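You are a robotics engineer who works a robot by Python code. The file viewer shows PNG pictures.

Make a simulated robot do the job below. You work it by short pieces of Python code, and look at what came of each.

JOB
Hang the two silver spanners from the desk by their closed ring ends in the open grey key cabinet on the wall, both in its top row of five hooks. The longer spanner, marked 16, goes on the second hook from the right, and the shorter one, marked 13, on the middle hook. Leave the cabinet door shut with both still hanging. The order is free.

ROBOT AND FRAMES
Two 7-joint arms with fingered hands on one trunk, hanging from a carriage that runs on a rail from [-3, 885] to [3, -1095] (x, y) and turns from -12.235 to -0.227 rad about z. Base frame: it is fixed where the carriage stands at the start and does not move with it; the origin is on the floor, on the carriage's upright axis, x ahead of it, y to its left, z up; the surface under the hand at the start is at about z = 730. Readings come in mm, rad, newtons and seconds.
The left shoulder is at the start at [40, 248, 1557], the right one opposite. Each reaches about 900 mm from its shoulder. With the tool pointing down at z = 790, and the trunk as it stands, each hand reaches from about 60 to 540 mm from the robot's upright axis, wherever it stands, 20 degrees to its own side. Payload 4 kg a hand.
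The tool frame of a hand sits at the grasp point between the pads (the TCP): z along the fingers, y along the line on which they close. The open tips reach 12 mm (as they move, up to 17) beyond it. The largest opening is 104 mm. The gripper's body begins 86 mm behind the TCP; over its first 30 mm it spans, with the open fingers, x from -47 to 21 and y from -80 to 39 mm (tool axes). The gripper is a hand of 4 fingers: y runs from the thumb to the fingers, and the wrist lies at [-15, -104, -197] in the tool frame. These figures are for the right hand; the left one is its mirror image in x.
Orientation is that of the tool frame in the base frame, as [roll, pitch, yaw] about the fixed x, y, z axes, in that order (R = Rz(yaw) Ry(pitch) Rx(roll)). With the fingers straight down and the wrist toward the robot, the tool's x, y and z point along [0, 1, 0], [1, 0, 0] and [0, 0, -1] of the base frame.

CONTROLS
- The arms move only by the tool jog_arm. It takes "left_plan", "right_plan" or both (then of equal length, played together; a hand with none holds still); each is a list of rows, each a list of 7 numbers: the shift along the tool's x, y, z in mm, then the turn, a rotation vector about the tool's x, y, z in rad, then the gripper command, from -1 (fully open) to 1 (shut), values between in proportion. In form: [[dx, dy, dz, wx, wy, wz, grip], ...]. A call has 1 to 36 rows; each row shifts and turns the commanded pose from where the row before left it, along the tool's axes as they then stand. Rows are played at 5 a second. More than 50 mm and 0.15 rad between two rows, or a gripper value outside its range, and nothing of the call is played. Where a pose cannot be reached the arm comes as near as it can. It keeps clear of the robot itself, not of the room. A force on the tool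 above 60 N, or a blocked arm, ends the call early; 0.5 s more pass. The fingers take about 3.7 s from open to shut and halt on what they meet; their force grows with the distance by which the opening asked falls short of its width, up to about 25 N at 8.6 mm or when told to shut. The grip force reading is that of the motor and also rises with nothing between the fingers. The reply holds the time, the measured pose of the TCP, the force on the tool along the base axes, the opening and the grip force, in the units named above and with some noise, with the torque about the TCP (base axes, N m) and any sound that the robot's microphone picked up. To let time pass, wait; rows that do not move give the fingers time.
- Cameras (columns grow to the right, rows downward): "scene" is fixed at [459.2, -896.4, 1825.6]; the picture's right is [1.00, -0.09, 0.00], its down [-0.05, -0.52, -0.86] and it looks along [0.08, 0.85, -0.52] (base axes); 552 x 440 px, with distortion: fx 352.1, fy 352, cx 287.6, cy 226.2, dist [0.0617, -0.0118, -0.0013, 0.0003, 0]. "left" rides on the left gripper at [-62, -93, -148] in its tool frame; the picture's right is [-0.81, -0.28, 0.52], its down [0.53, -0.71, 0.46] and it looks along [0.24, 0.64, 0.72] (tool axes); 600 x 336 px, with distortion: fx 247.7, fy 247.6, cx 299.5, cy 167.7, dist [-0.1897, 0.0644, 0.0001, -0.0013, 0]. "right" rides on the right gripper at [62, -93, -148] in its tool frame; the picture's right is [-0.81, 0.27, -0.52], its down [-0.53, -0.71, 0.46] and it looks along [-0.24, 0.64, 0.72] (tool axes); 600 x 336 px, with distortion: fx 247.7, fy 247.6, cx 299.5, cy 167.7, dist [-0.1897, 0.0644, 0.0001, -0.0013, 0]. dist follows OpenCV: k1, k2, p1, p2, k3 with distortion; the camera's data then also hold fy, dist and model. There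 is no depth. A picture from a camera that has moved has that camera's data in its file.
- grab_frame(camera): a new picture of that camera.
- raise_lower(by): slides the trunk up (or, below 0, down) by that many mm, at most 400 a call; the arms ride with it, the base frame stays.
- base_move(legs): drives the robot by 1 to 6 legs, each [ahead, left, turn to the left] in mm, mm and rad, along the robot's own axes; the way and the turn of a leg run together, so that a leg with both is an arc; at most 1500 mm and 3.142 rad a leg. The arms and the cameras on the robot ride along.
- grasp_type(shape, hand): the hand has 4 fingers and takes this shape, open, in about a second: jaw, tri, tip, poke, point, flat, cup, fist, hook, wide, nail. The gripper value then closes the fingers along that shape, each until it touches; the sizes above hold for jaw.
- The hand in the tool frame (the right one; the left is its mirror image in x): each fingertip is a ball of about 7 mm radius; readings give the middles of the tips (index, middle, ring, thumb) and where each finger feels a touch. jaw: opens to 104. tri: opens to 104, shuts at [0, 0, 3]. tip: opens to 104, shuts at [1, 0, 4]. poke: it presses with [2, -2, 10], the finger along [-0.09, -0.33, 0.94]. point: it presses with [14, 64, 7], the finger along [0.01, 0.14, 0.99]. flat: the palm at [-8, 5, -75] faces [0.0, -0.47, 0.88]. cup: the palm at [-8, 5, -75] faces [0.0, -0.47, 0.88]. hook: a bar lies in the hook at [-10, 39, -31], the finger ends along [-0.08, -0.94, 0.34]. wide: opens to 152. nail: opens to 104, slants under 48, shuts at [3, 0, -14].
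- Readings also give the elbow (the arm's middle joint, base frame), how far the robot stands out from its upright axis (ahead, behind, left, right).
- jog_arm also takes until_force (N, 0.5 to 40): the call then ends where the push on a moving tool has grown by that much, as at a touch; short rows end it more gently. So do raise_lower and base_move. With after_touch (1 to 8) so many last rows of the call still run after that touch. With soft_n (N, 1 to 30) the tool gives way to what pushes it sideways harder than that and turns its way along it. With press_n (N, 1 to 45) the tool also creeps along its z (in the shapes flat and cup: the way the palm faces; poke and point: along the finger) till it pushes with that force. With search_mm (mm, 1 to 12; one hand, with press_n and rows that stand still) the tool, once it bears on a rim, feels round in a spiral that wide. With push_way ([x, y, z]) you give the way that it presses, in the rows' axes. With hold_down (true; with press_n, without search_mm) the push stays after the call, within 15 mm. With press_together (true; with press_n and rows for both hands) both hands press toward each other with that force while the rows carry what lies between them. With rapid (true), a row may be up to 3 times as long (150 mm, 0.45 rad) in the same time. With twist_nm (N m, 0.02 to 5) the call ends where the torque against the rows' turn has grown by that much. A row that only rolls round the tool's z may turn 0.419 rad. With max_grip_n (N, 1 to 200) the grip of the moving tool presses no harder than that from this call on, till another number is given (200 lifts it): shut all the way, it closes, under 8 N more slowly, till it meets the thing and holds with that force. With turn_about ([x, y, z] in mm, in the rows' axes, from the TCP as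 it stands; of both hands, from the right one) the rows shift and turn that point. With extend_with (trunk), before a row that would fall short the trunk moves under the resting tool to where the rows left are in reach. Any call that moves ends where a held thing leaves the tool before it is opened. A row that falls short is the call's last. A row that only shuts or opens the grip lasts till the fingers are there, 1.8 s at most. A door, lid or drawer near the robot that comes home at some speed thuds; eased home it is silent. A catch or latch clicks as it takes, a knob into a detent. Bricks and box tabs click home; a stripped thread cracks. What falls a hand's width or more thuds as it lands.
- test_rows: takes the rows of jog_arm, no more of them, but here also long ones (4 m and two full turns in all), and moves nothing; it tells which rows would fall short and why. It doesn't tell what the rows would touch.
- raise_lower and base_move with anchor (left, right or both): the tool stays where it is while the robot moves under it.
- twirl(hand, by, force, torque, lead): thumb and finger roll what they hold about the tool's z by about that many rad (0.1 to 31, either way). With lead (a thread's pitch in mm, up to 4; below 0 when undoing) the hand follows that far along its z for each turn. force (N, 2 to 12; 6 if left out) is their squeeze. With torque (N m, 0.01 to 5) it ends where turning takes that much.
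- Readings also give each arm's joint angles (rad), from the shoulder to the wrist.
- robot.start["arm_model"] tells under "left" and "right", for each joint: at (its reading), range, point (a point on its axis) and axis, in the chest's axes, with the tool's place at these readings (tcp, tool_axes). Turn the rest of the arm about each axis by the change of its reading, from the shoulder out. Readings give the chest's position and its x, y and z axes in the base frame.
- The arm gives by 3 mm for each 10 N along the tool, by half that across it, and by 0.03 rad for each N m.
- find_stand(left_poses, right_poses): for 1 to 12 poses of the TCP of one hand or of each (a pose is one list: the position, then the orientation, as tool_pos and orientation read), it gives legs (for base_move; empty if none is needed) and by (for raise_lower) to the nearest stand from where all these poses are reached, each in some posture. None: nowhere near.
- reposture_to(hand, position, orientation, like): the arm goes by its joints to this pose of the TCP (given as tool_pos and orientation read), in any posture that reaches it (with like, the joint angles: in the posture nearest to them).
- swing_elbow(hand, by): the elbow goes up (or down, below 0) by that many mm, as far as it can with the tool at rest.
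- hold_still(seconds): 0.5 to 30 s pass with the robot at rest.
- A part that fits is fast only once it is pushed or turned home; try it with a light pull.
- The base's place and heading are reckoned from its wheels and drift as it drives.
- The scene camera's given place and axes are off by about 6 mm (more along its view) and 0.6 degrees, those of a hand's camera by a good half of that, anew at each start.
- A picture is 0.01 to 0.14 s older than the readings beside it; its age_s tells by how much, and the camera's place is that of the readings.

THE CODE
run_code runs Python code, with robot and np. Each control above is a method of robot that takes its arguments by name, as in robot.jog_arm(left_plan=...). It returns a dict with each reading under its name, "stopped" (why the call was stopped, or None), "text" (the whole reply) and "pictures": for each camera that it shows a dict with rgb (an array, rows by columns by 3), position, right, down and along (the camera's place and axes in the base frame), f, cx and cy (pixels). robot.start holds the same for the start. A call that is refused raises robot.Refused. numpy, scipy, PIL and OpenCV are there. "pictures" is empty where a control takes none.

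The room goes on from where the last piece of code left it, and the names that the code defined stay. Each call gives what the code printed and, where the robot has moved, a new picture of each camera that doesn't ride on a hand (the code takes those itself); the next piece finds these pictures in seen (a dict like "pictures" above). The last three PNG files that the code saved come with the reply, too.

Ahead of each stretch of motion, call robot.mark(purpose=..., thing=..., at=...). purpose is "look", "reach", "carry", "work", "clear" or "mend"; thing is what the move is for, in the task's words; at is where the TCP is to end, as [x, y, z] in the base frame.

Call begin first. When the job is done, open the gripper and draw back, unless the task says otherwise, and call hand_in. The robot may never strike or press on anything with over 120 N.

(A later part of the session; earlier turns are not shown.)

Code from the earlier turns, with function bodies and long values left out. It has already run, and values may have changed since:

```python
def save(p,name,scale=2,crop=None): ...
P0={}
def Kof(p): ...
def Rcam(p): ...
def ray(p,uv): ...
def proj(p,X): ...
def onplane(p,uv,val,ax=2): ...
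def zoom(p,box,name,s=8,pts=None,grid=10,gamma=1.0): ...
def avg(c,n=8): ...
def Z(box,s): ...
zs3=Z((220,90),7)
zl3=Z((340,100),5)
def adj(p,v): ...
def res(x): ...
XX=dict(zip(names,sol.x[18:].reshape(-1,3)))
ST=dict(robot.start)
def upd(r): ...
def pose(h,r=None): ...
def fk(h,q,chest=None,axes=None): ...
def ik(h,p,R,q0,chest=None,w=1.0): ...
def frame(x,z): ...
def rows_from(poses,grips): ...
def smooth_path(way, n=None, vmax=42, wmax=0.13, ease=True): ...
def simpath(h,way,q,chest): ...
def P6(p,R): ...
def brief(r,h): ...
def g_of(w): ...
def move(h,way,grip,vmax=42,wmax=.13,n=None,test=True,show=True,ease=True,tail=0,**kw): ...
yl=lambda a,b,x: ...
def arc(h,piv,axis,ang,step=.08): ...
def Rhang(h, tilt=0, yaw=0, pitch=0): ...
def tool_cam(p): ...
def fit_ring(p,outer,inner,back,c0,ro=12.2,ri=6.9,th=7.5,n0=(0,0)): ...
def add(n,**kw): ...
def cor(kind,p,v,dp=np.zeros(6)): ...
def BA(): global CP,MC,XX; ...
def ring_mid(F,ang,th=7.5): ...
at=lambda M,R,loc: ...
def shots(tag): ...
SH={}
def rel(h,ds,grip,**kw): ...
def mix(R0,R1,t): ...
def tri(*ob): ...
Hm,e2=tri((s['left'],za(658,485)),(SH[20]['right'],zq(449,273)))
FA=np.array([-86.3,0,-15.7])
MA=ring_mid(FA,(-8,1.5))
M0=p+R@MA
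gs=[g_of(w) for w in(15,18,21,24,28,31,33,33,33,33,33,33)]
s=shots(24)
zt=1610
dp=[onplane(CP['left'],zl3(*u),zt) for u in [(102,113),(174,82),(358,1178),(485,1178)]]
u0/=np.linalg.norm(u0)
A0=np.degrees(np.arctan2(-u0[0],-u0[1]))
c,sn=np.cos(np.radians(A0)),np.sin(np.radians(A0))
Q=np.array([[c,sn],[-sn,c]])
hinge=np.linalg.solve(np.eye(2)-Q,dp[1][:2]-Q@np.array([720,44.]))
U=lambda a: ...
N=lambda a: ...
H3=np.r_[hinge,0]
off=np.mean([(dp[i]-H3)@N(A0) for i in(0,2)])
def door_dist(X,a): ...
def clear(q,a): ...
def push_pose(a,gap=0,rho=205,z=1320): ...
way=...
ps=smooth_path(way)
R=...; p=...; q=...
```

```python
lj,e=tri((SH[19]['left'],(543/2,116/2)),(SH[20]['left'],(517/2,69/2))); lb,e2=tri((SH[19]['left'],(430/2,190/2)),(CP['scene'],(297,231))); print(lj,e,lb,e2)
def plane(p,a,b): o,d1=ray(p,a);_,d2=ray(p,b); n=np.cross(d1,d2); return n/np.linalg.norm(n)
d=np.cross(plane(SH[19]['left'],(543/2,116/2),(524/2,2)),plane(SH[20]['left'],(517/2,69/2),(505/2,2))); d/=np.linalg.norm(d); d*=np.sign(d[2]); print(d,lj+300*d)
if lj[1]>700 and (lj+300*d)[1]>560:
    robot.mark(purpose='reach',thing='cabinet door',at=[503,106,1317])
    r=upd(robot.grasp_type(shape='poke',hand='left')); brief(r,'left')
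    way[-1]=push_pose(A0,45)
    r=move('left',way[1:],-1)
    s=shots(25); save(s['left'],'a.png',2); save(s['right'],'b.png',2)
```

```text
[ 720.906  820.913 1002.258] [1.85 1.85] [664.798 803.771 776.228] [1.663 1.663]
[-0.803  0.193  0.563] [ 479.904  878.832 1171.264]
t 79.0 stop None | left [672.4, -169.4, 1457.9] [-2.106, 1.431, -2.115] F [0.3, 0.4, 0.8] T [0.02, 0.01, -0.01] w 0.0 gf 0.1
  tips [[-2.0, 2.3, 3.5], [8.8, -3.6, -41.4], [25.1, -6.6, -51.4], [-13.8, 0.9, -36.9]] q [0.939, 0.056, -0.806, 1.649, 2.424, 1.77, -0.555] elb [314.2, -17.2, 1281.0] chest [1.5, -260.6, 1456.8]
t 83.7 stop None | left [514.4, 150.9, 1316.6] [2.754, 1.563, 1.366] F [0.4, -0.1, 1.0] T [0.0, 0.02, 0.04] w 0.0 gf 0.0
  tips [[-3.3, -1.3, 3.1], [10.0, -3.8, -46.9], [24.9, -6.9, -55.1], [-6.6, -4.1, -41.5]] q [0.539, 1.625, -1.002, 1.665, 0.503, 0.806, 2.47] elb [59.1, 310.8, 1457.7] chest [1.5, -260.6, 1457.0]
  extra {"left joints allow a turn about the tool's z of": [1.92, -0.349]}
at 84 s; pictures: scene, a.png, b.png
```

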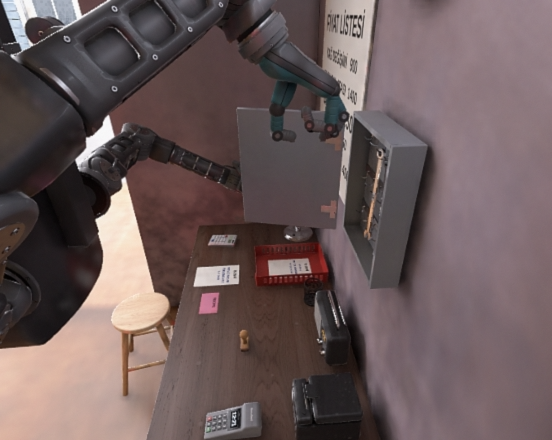

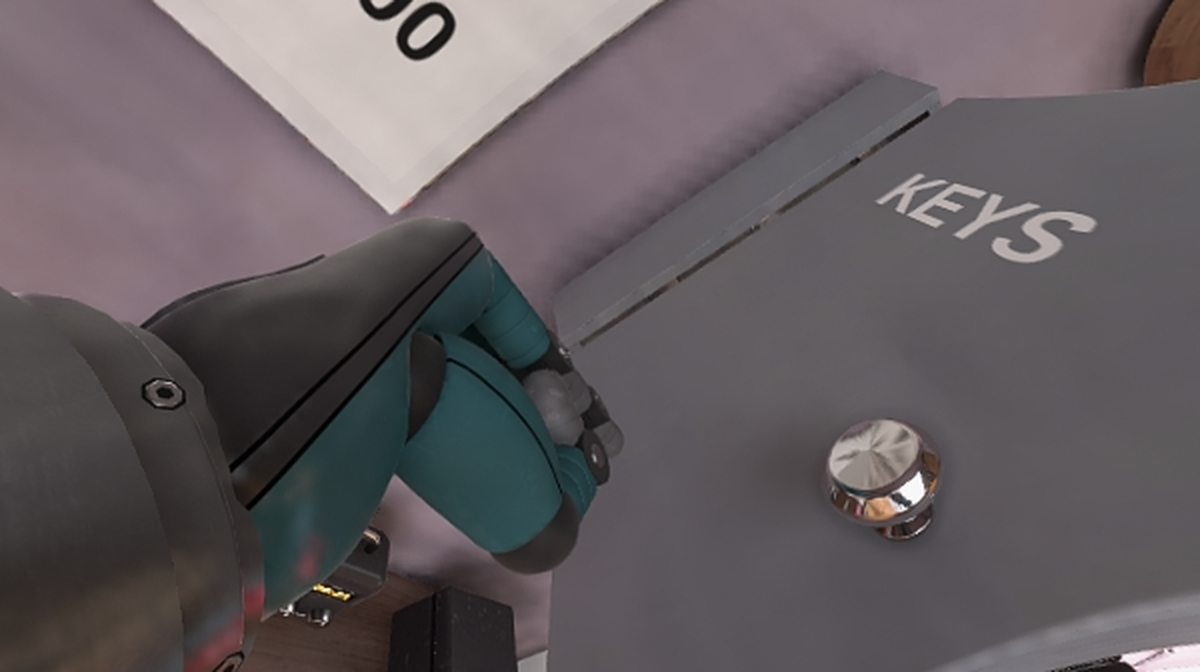

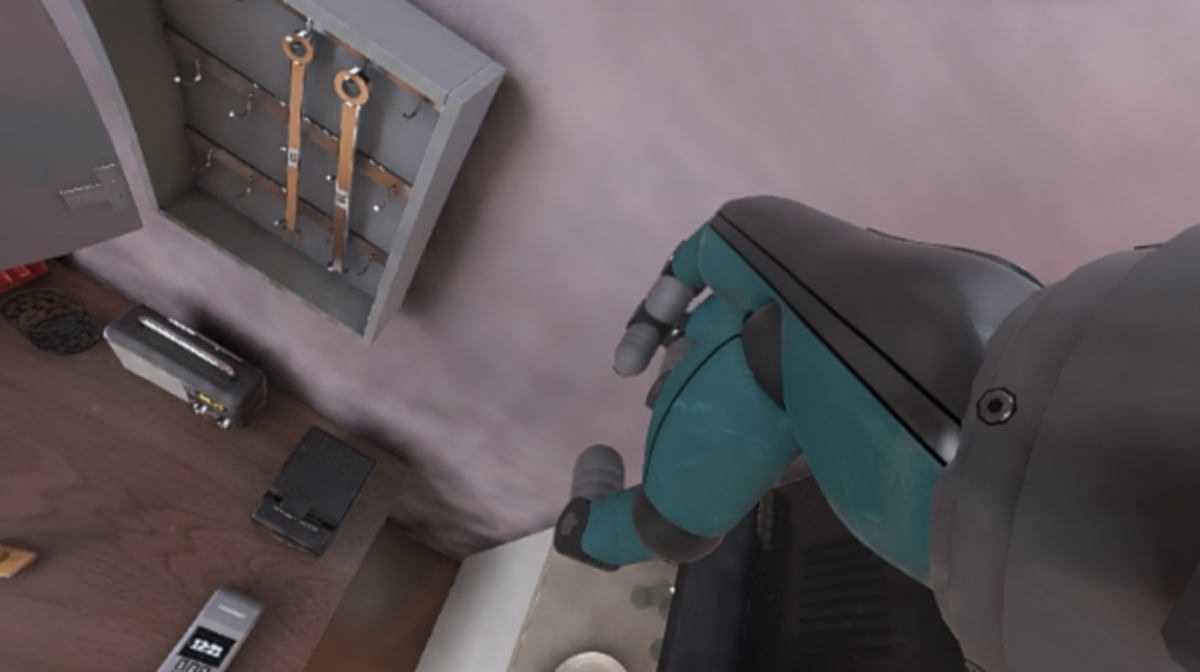

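```python
robot.mark(purpose='work',thing='cabinet door',at=[float(v) for v in push_pose(0)[0]])
inc=np.array([1.5,2.2,3,4]+[4.8]*15+[4.2,3.6,3,2.4,1.8,1.4]); inc*=(A0-8)/inc.sum(); ang=A0-np.cumsum(inc)
ps=[pose('left')]+[push_pose(A0,g) for g in(36,22,10,2)]+[push_pose(a) for a in ang]
rows=rows_from(ps,[-1]*40); t=robot.test_rows(left_plan=rows); print(len(rows),t['text'])
if 'fall short' not in t['text']:
    r=upd(robot.jog_arm(left_plan=rows)); brief(r,'left')
    s=shots(26); save(s['left'],'a.png',2); zoom(s['right'],(0,0,300,250),'b.png',4,gamma=.7)
```

```text
29 every row is in reach
left fingertips at the last pose, as now bent (base frame): [[667.0, -158.0, 1323.0], [617.0, -151.0, 1311.0], [609.0, -153.0, 1295.0], [623.0, -152.0, 1327.0]]
t 90.0 stop None | left [664.1, -155.8, 1319.7] [-0.443, 1.564, -0.63] F [-0.7, -1.1, 0.3] T [0.01, -0.02, -0.02] w 0.0 gf 0.1
  tips [[-2.8, 0.1, 3.4], [10.0, -3.8, -46.9], [24.9, -6.9, -55.1], [-5.6, -3.5, -41.4]] q [0.864, 0.4, -1.169, 1.733, 2.506, 1.606, -0.155] elb [283.9, 85.4, 1266.8] chest [0.8, -261.7, 1457.7]
  extra {"left joints allow a turn about the tool's z of": [3.84, -1.222], 'heard': 'click'}
at 90 s; pictures: scene, a.png, b.png
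```

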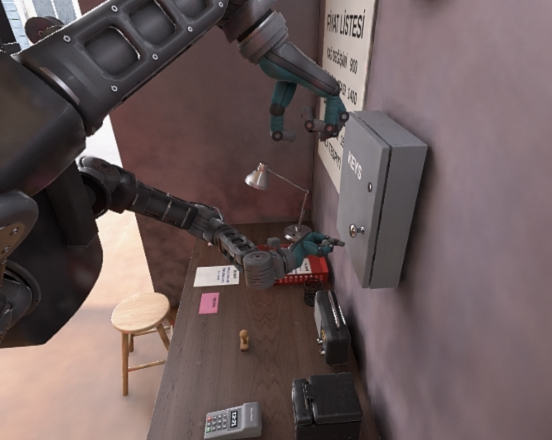

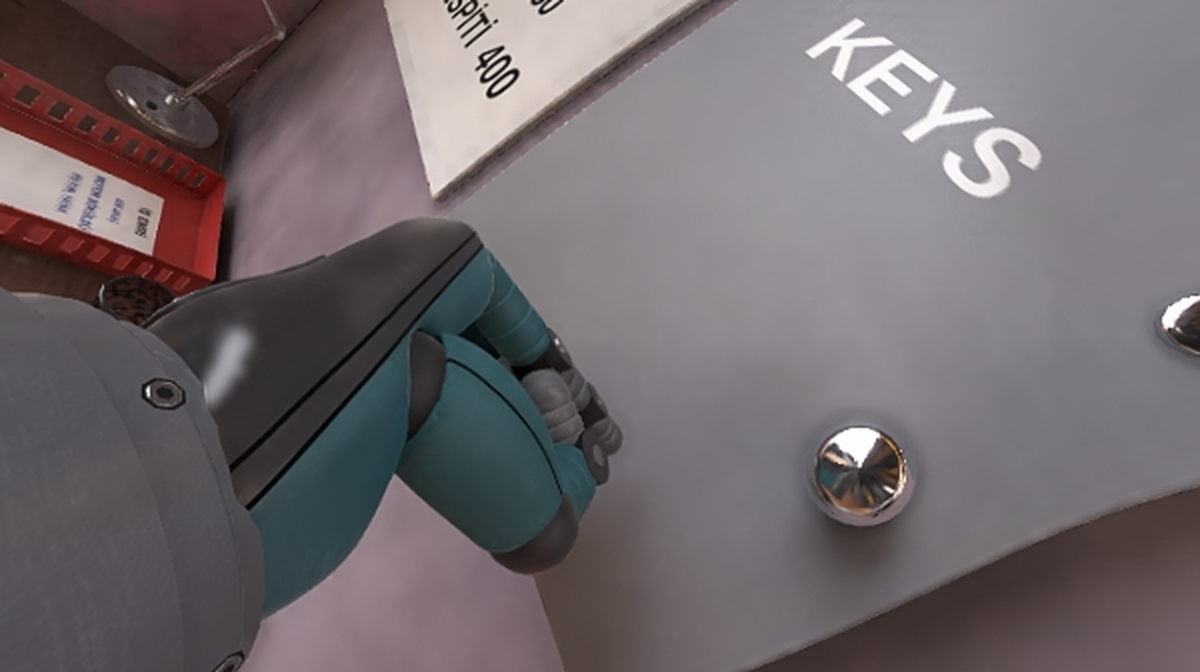

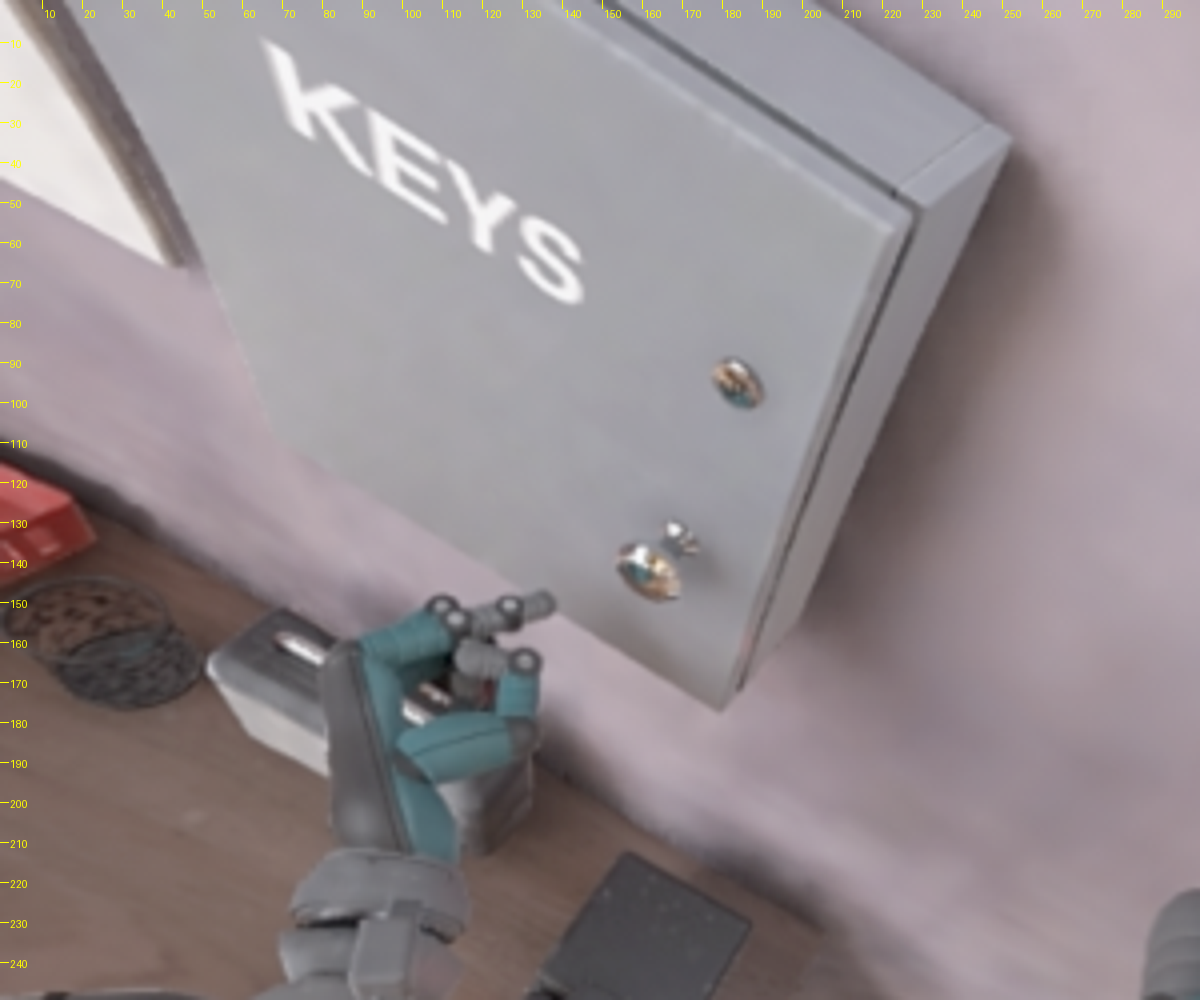

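```python
zd=Z((0,0),4)
g=[onplane(s['right'],zd(*u),1609.8) for u in[(915,213),(895,232),(592,2),(548,2),(928,206)]]; print(np.array(g))
ang_door=np.degrees(np.arctan2(g[2][0]-g[0][0],g[2][1]-g[0][1])); print('door angle',ang_door,'gap',g[4][0]-g[0][0])
if abs(ang_door)<1.5:
    robot.mark(purpose='clear',thing='cabinet door',at=[545,-130,1290])
    r=move('left',[([545,-130,1290],pose('left')[1])],-1,vmax=30)
    r=upd(robot.grasp_type(shape='jaw',hand='left')); brief(r,'left')
    s=shots(27); zoom(s['right'],(0,0,300,336),'b.png',3,gamma=.8); save(s['scene'],'c.png',2)
    d=np.abs(s['scene']['rgb'].astype(int)-P0['scene']['rgb']).sum(2); save(np.clip(d*3,0,255).astype(np.uint8),'a.png',2)
```

```text
[[ 714.456 -251.328 1609.8  ]
 [ 700.054 -252.048 1609.8  ]
 [ 711.807 -129.676 1609.8  ]
 [ 698.938 -124.808 1609.8  ]
 [ 721.802 -252.249 1609.8  ]]
door angle -1.246994602947329 gap 7.346419568464057
t 91.9 stop None | left [544.9, -130.9, 1291.8] [-0.443, 1.564, -0.632] F [-0.3, 1.0, -0.2] T [-0.02, 0.0, -0.02] w 0.0 gf 0.0
  tips [[-2.8, 0.1, 3.4], [10.0, -3.8, -46.9], [24.9, -6.9, -55.1], [-5.6, -3.5, -41.4]] q [0.572, 0.545, -1.141, 2.105, 2.297, 1.728, -0.218] elb [211.8, 131.1, 1220.7] chest [0.8, -261.7, 1458.0]
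  extra {"left joints allow a turn about the tool's z of": [3.142, -1.396]}
t 92.8 stop None | left [544.8, -131.3, 1290.7] [-0.443, 1.564, -0.632] F [-0.4, 0.2, -0.4] T [-0.02, 0.0, 0.04] w 95.5 gf 0.0
  tips [[-6.0, 57.4, 2.4], [11.2, 55.1, 4.3], [27.3, 50.2, 2.1], [-0.1, -56.8, 2.8]] q [0.574, 0.543, -1.141, 2.103, 2.295, 1.728, -0.218] elb [211.8, 131.1, 1220.7] chest [0.7, -261.8, 1458.0]
at 94 s; pictures: scene, b.png, c.png, a.png
```

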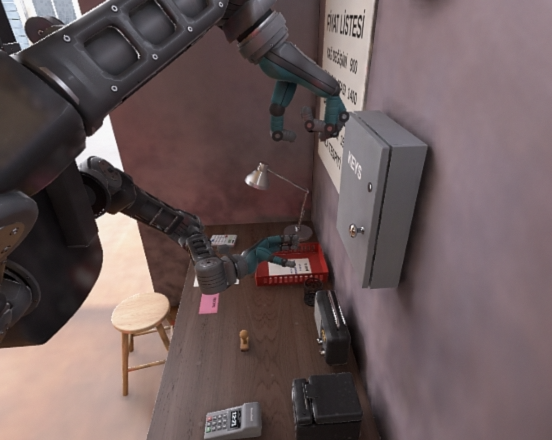

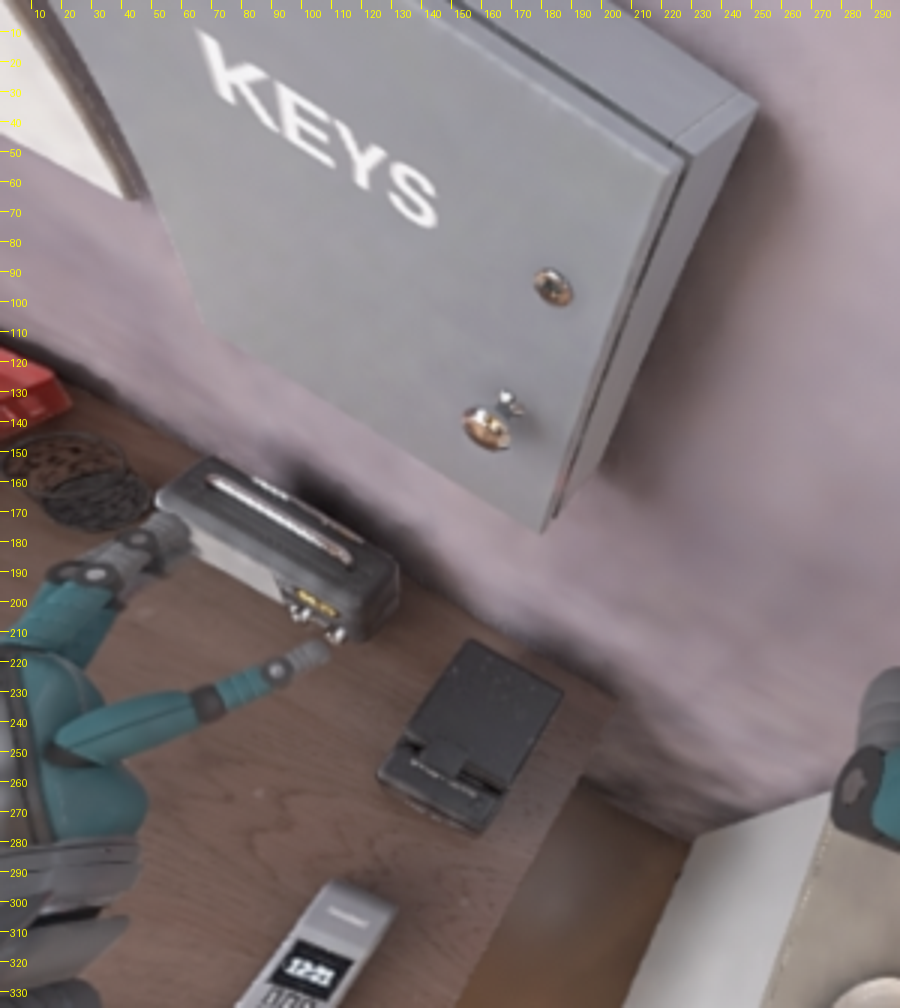

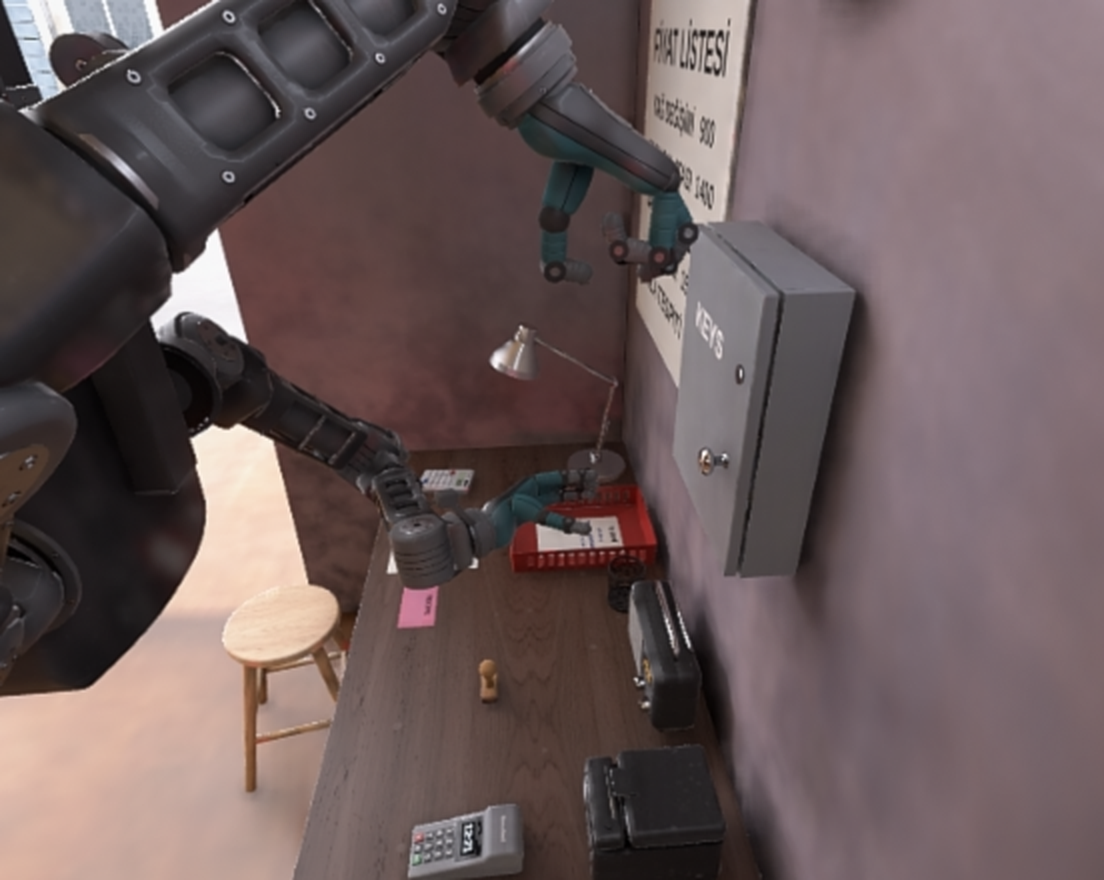

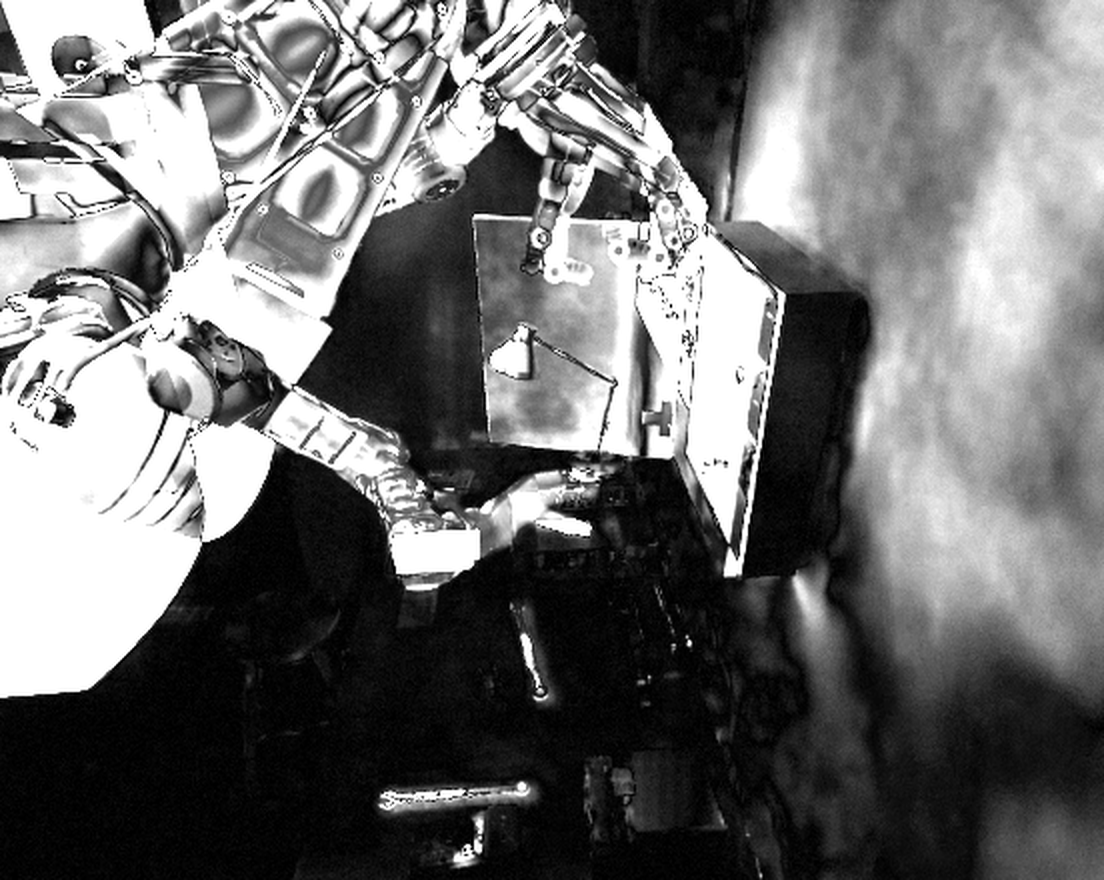

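```python
from scipy.ndimage import map_coordinates
def ortho(p,z=1609.8,sc=4):
    xs=np.arange(680,800,1/sc); ys=np.arange(70,-270,-1/sc); Y,X=np.meshgrid(ys,xs[::-1])
    uv=proj(p,np.c_[X.ravel(),Y.ravel(),np.full(X.size,z)])
    return np.stack([map_coordinates(p['rgb'][...,k].astype(float),[uv[:,1],uv[:,0]],order=1) for k in range(3)],-1).reshape(*X.shape,3).astype(np.uint8)
save(np.vstack([ortho(s['right']),ortho(s['scene'])]),'a.png',1)
```

```text
at 94 s; pictures: a.png
```

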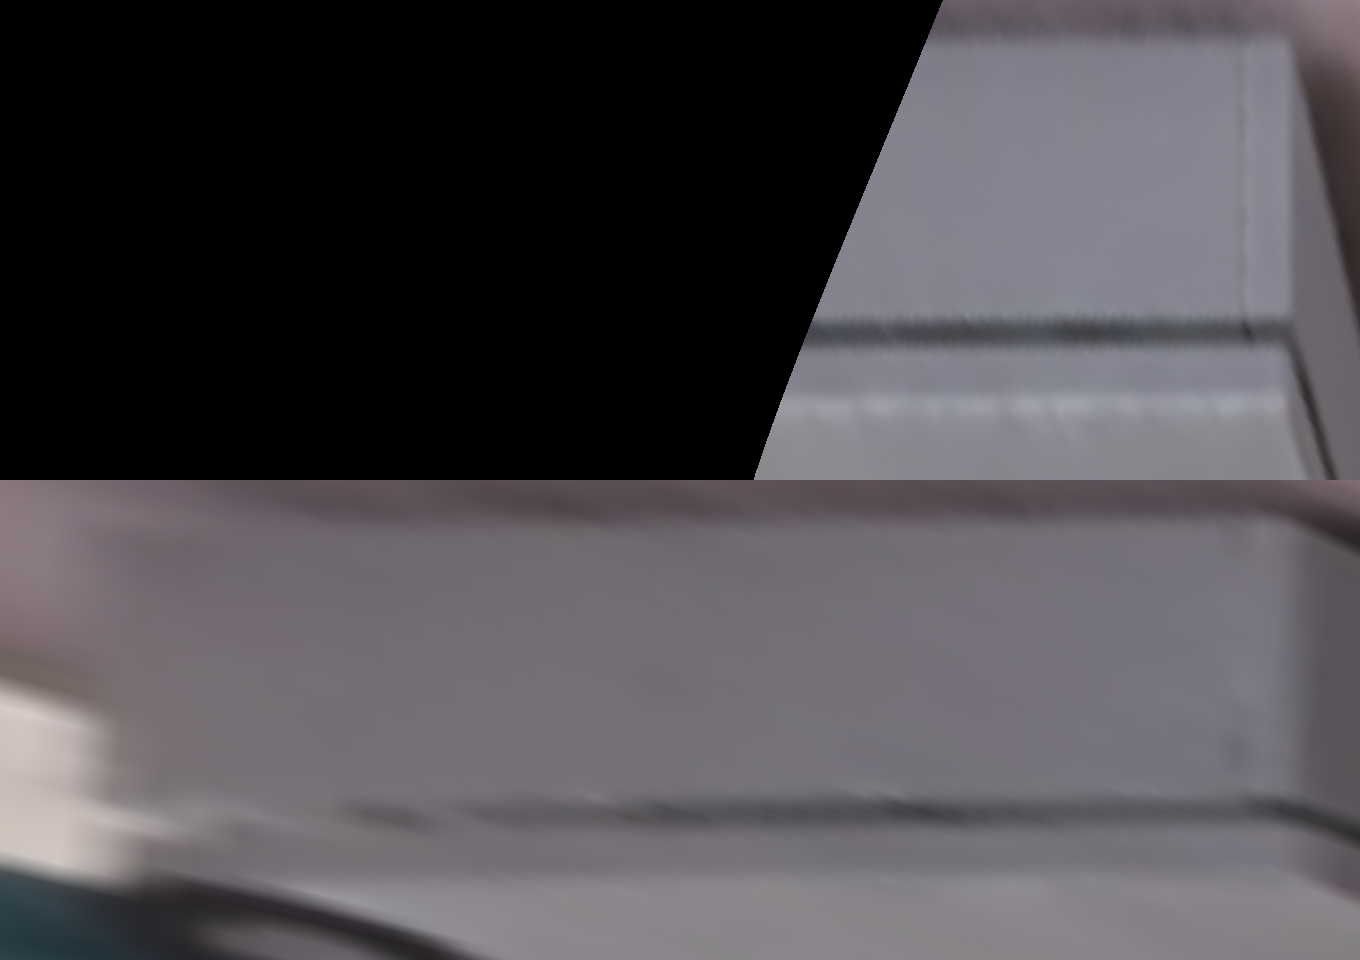

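Request:
hand_in()

```text
Handed in.
```

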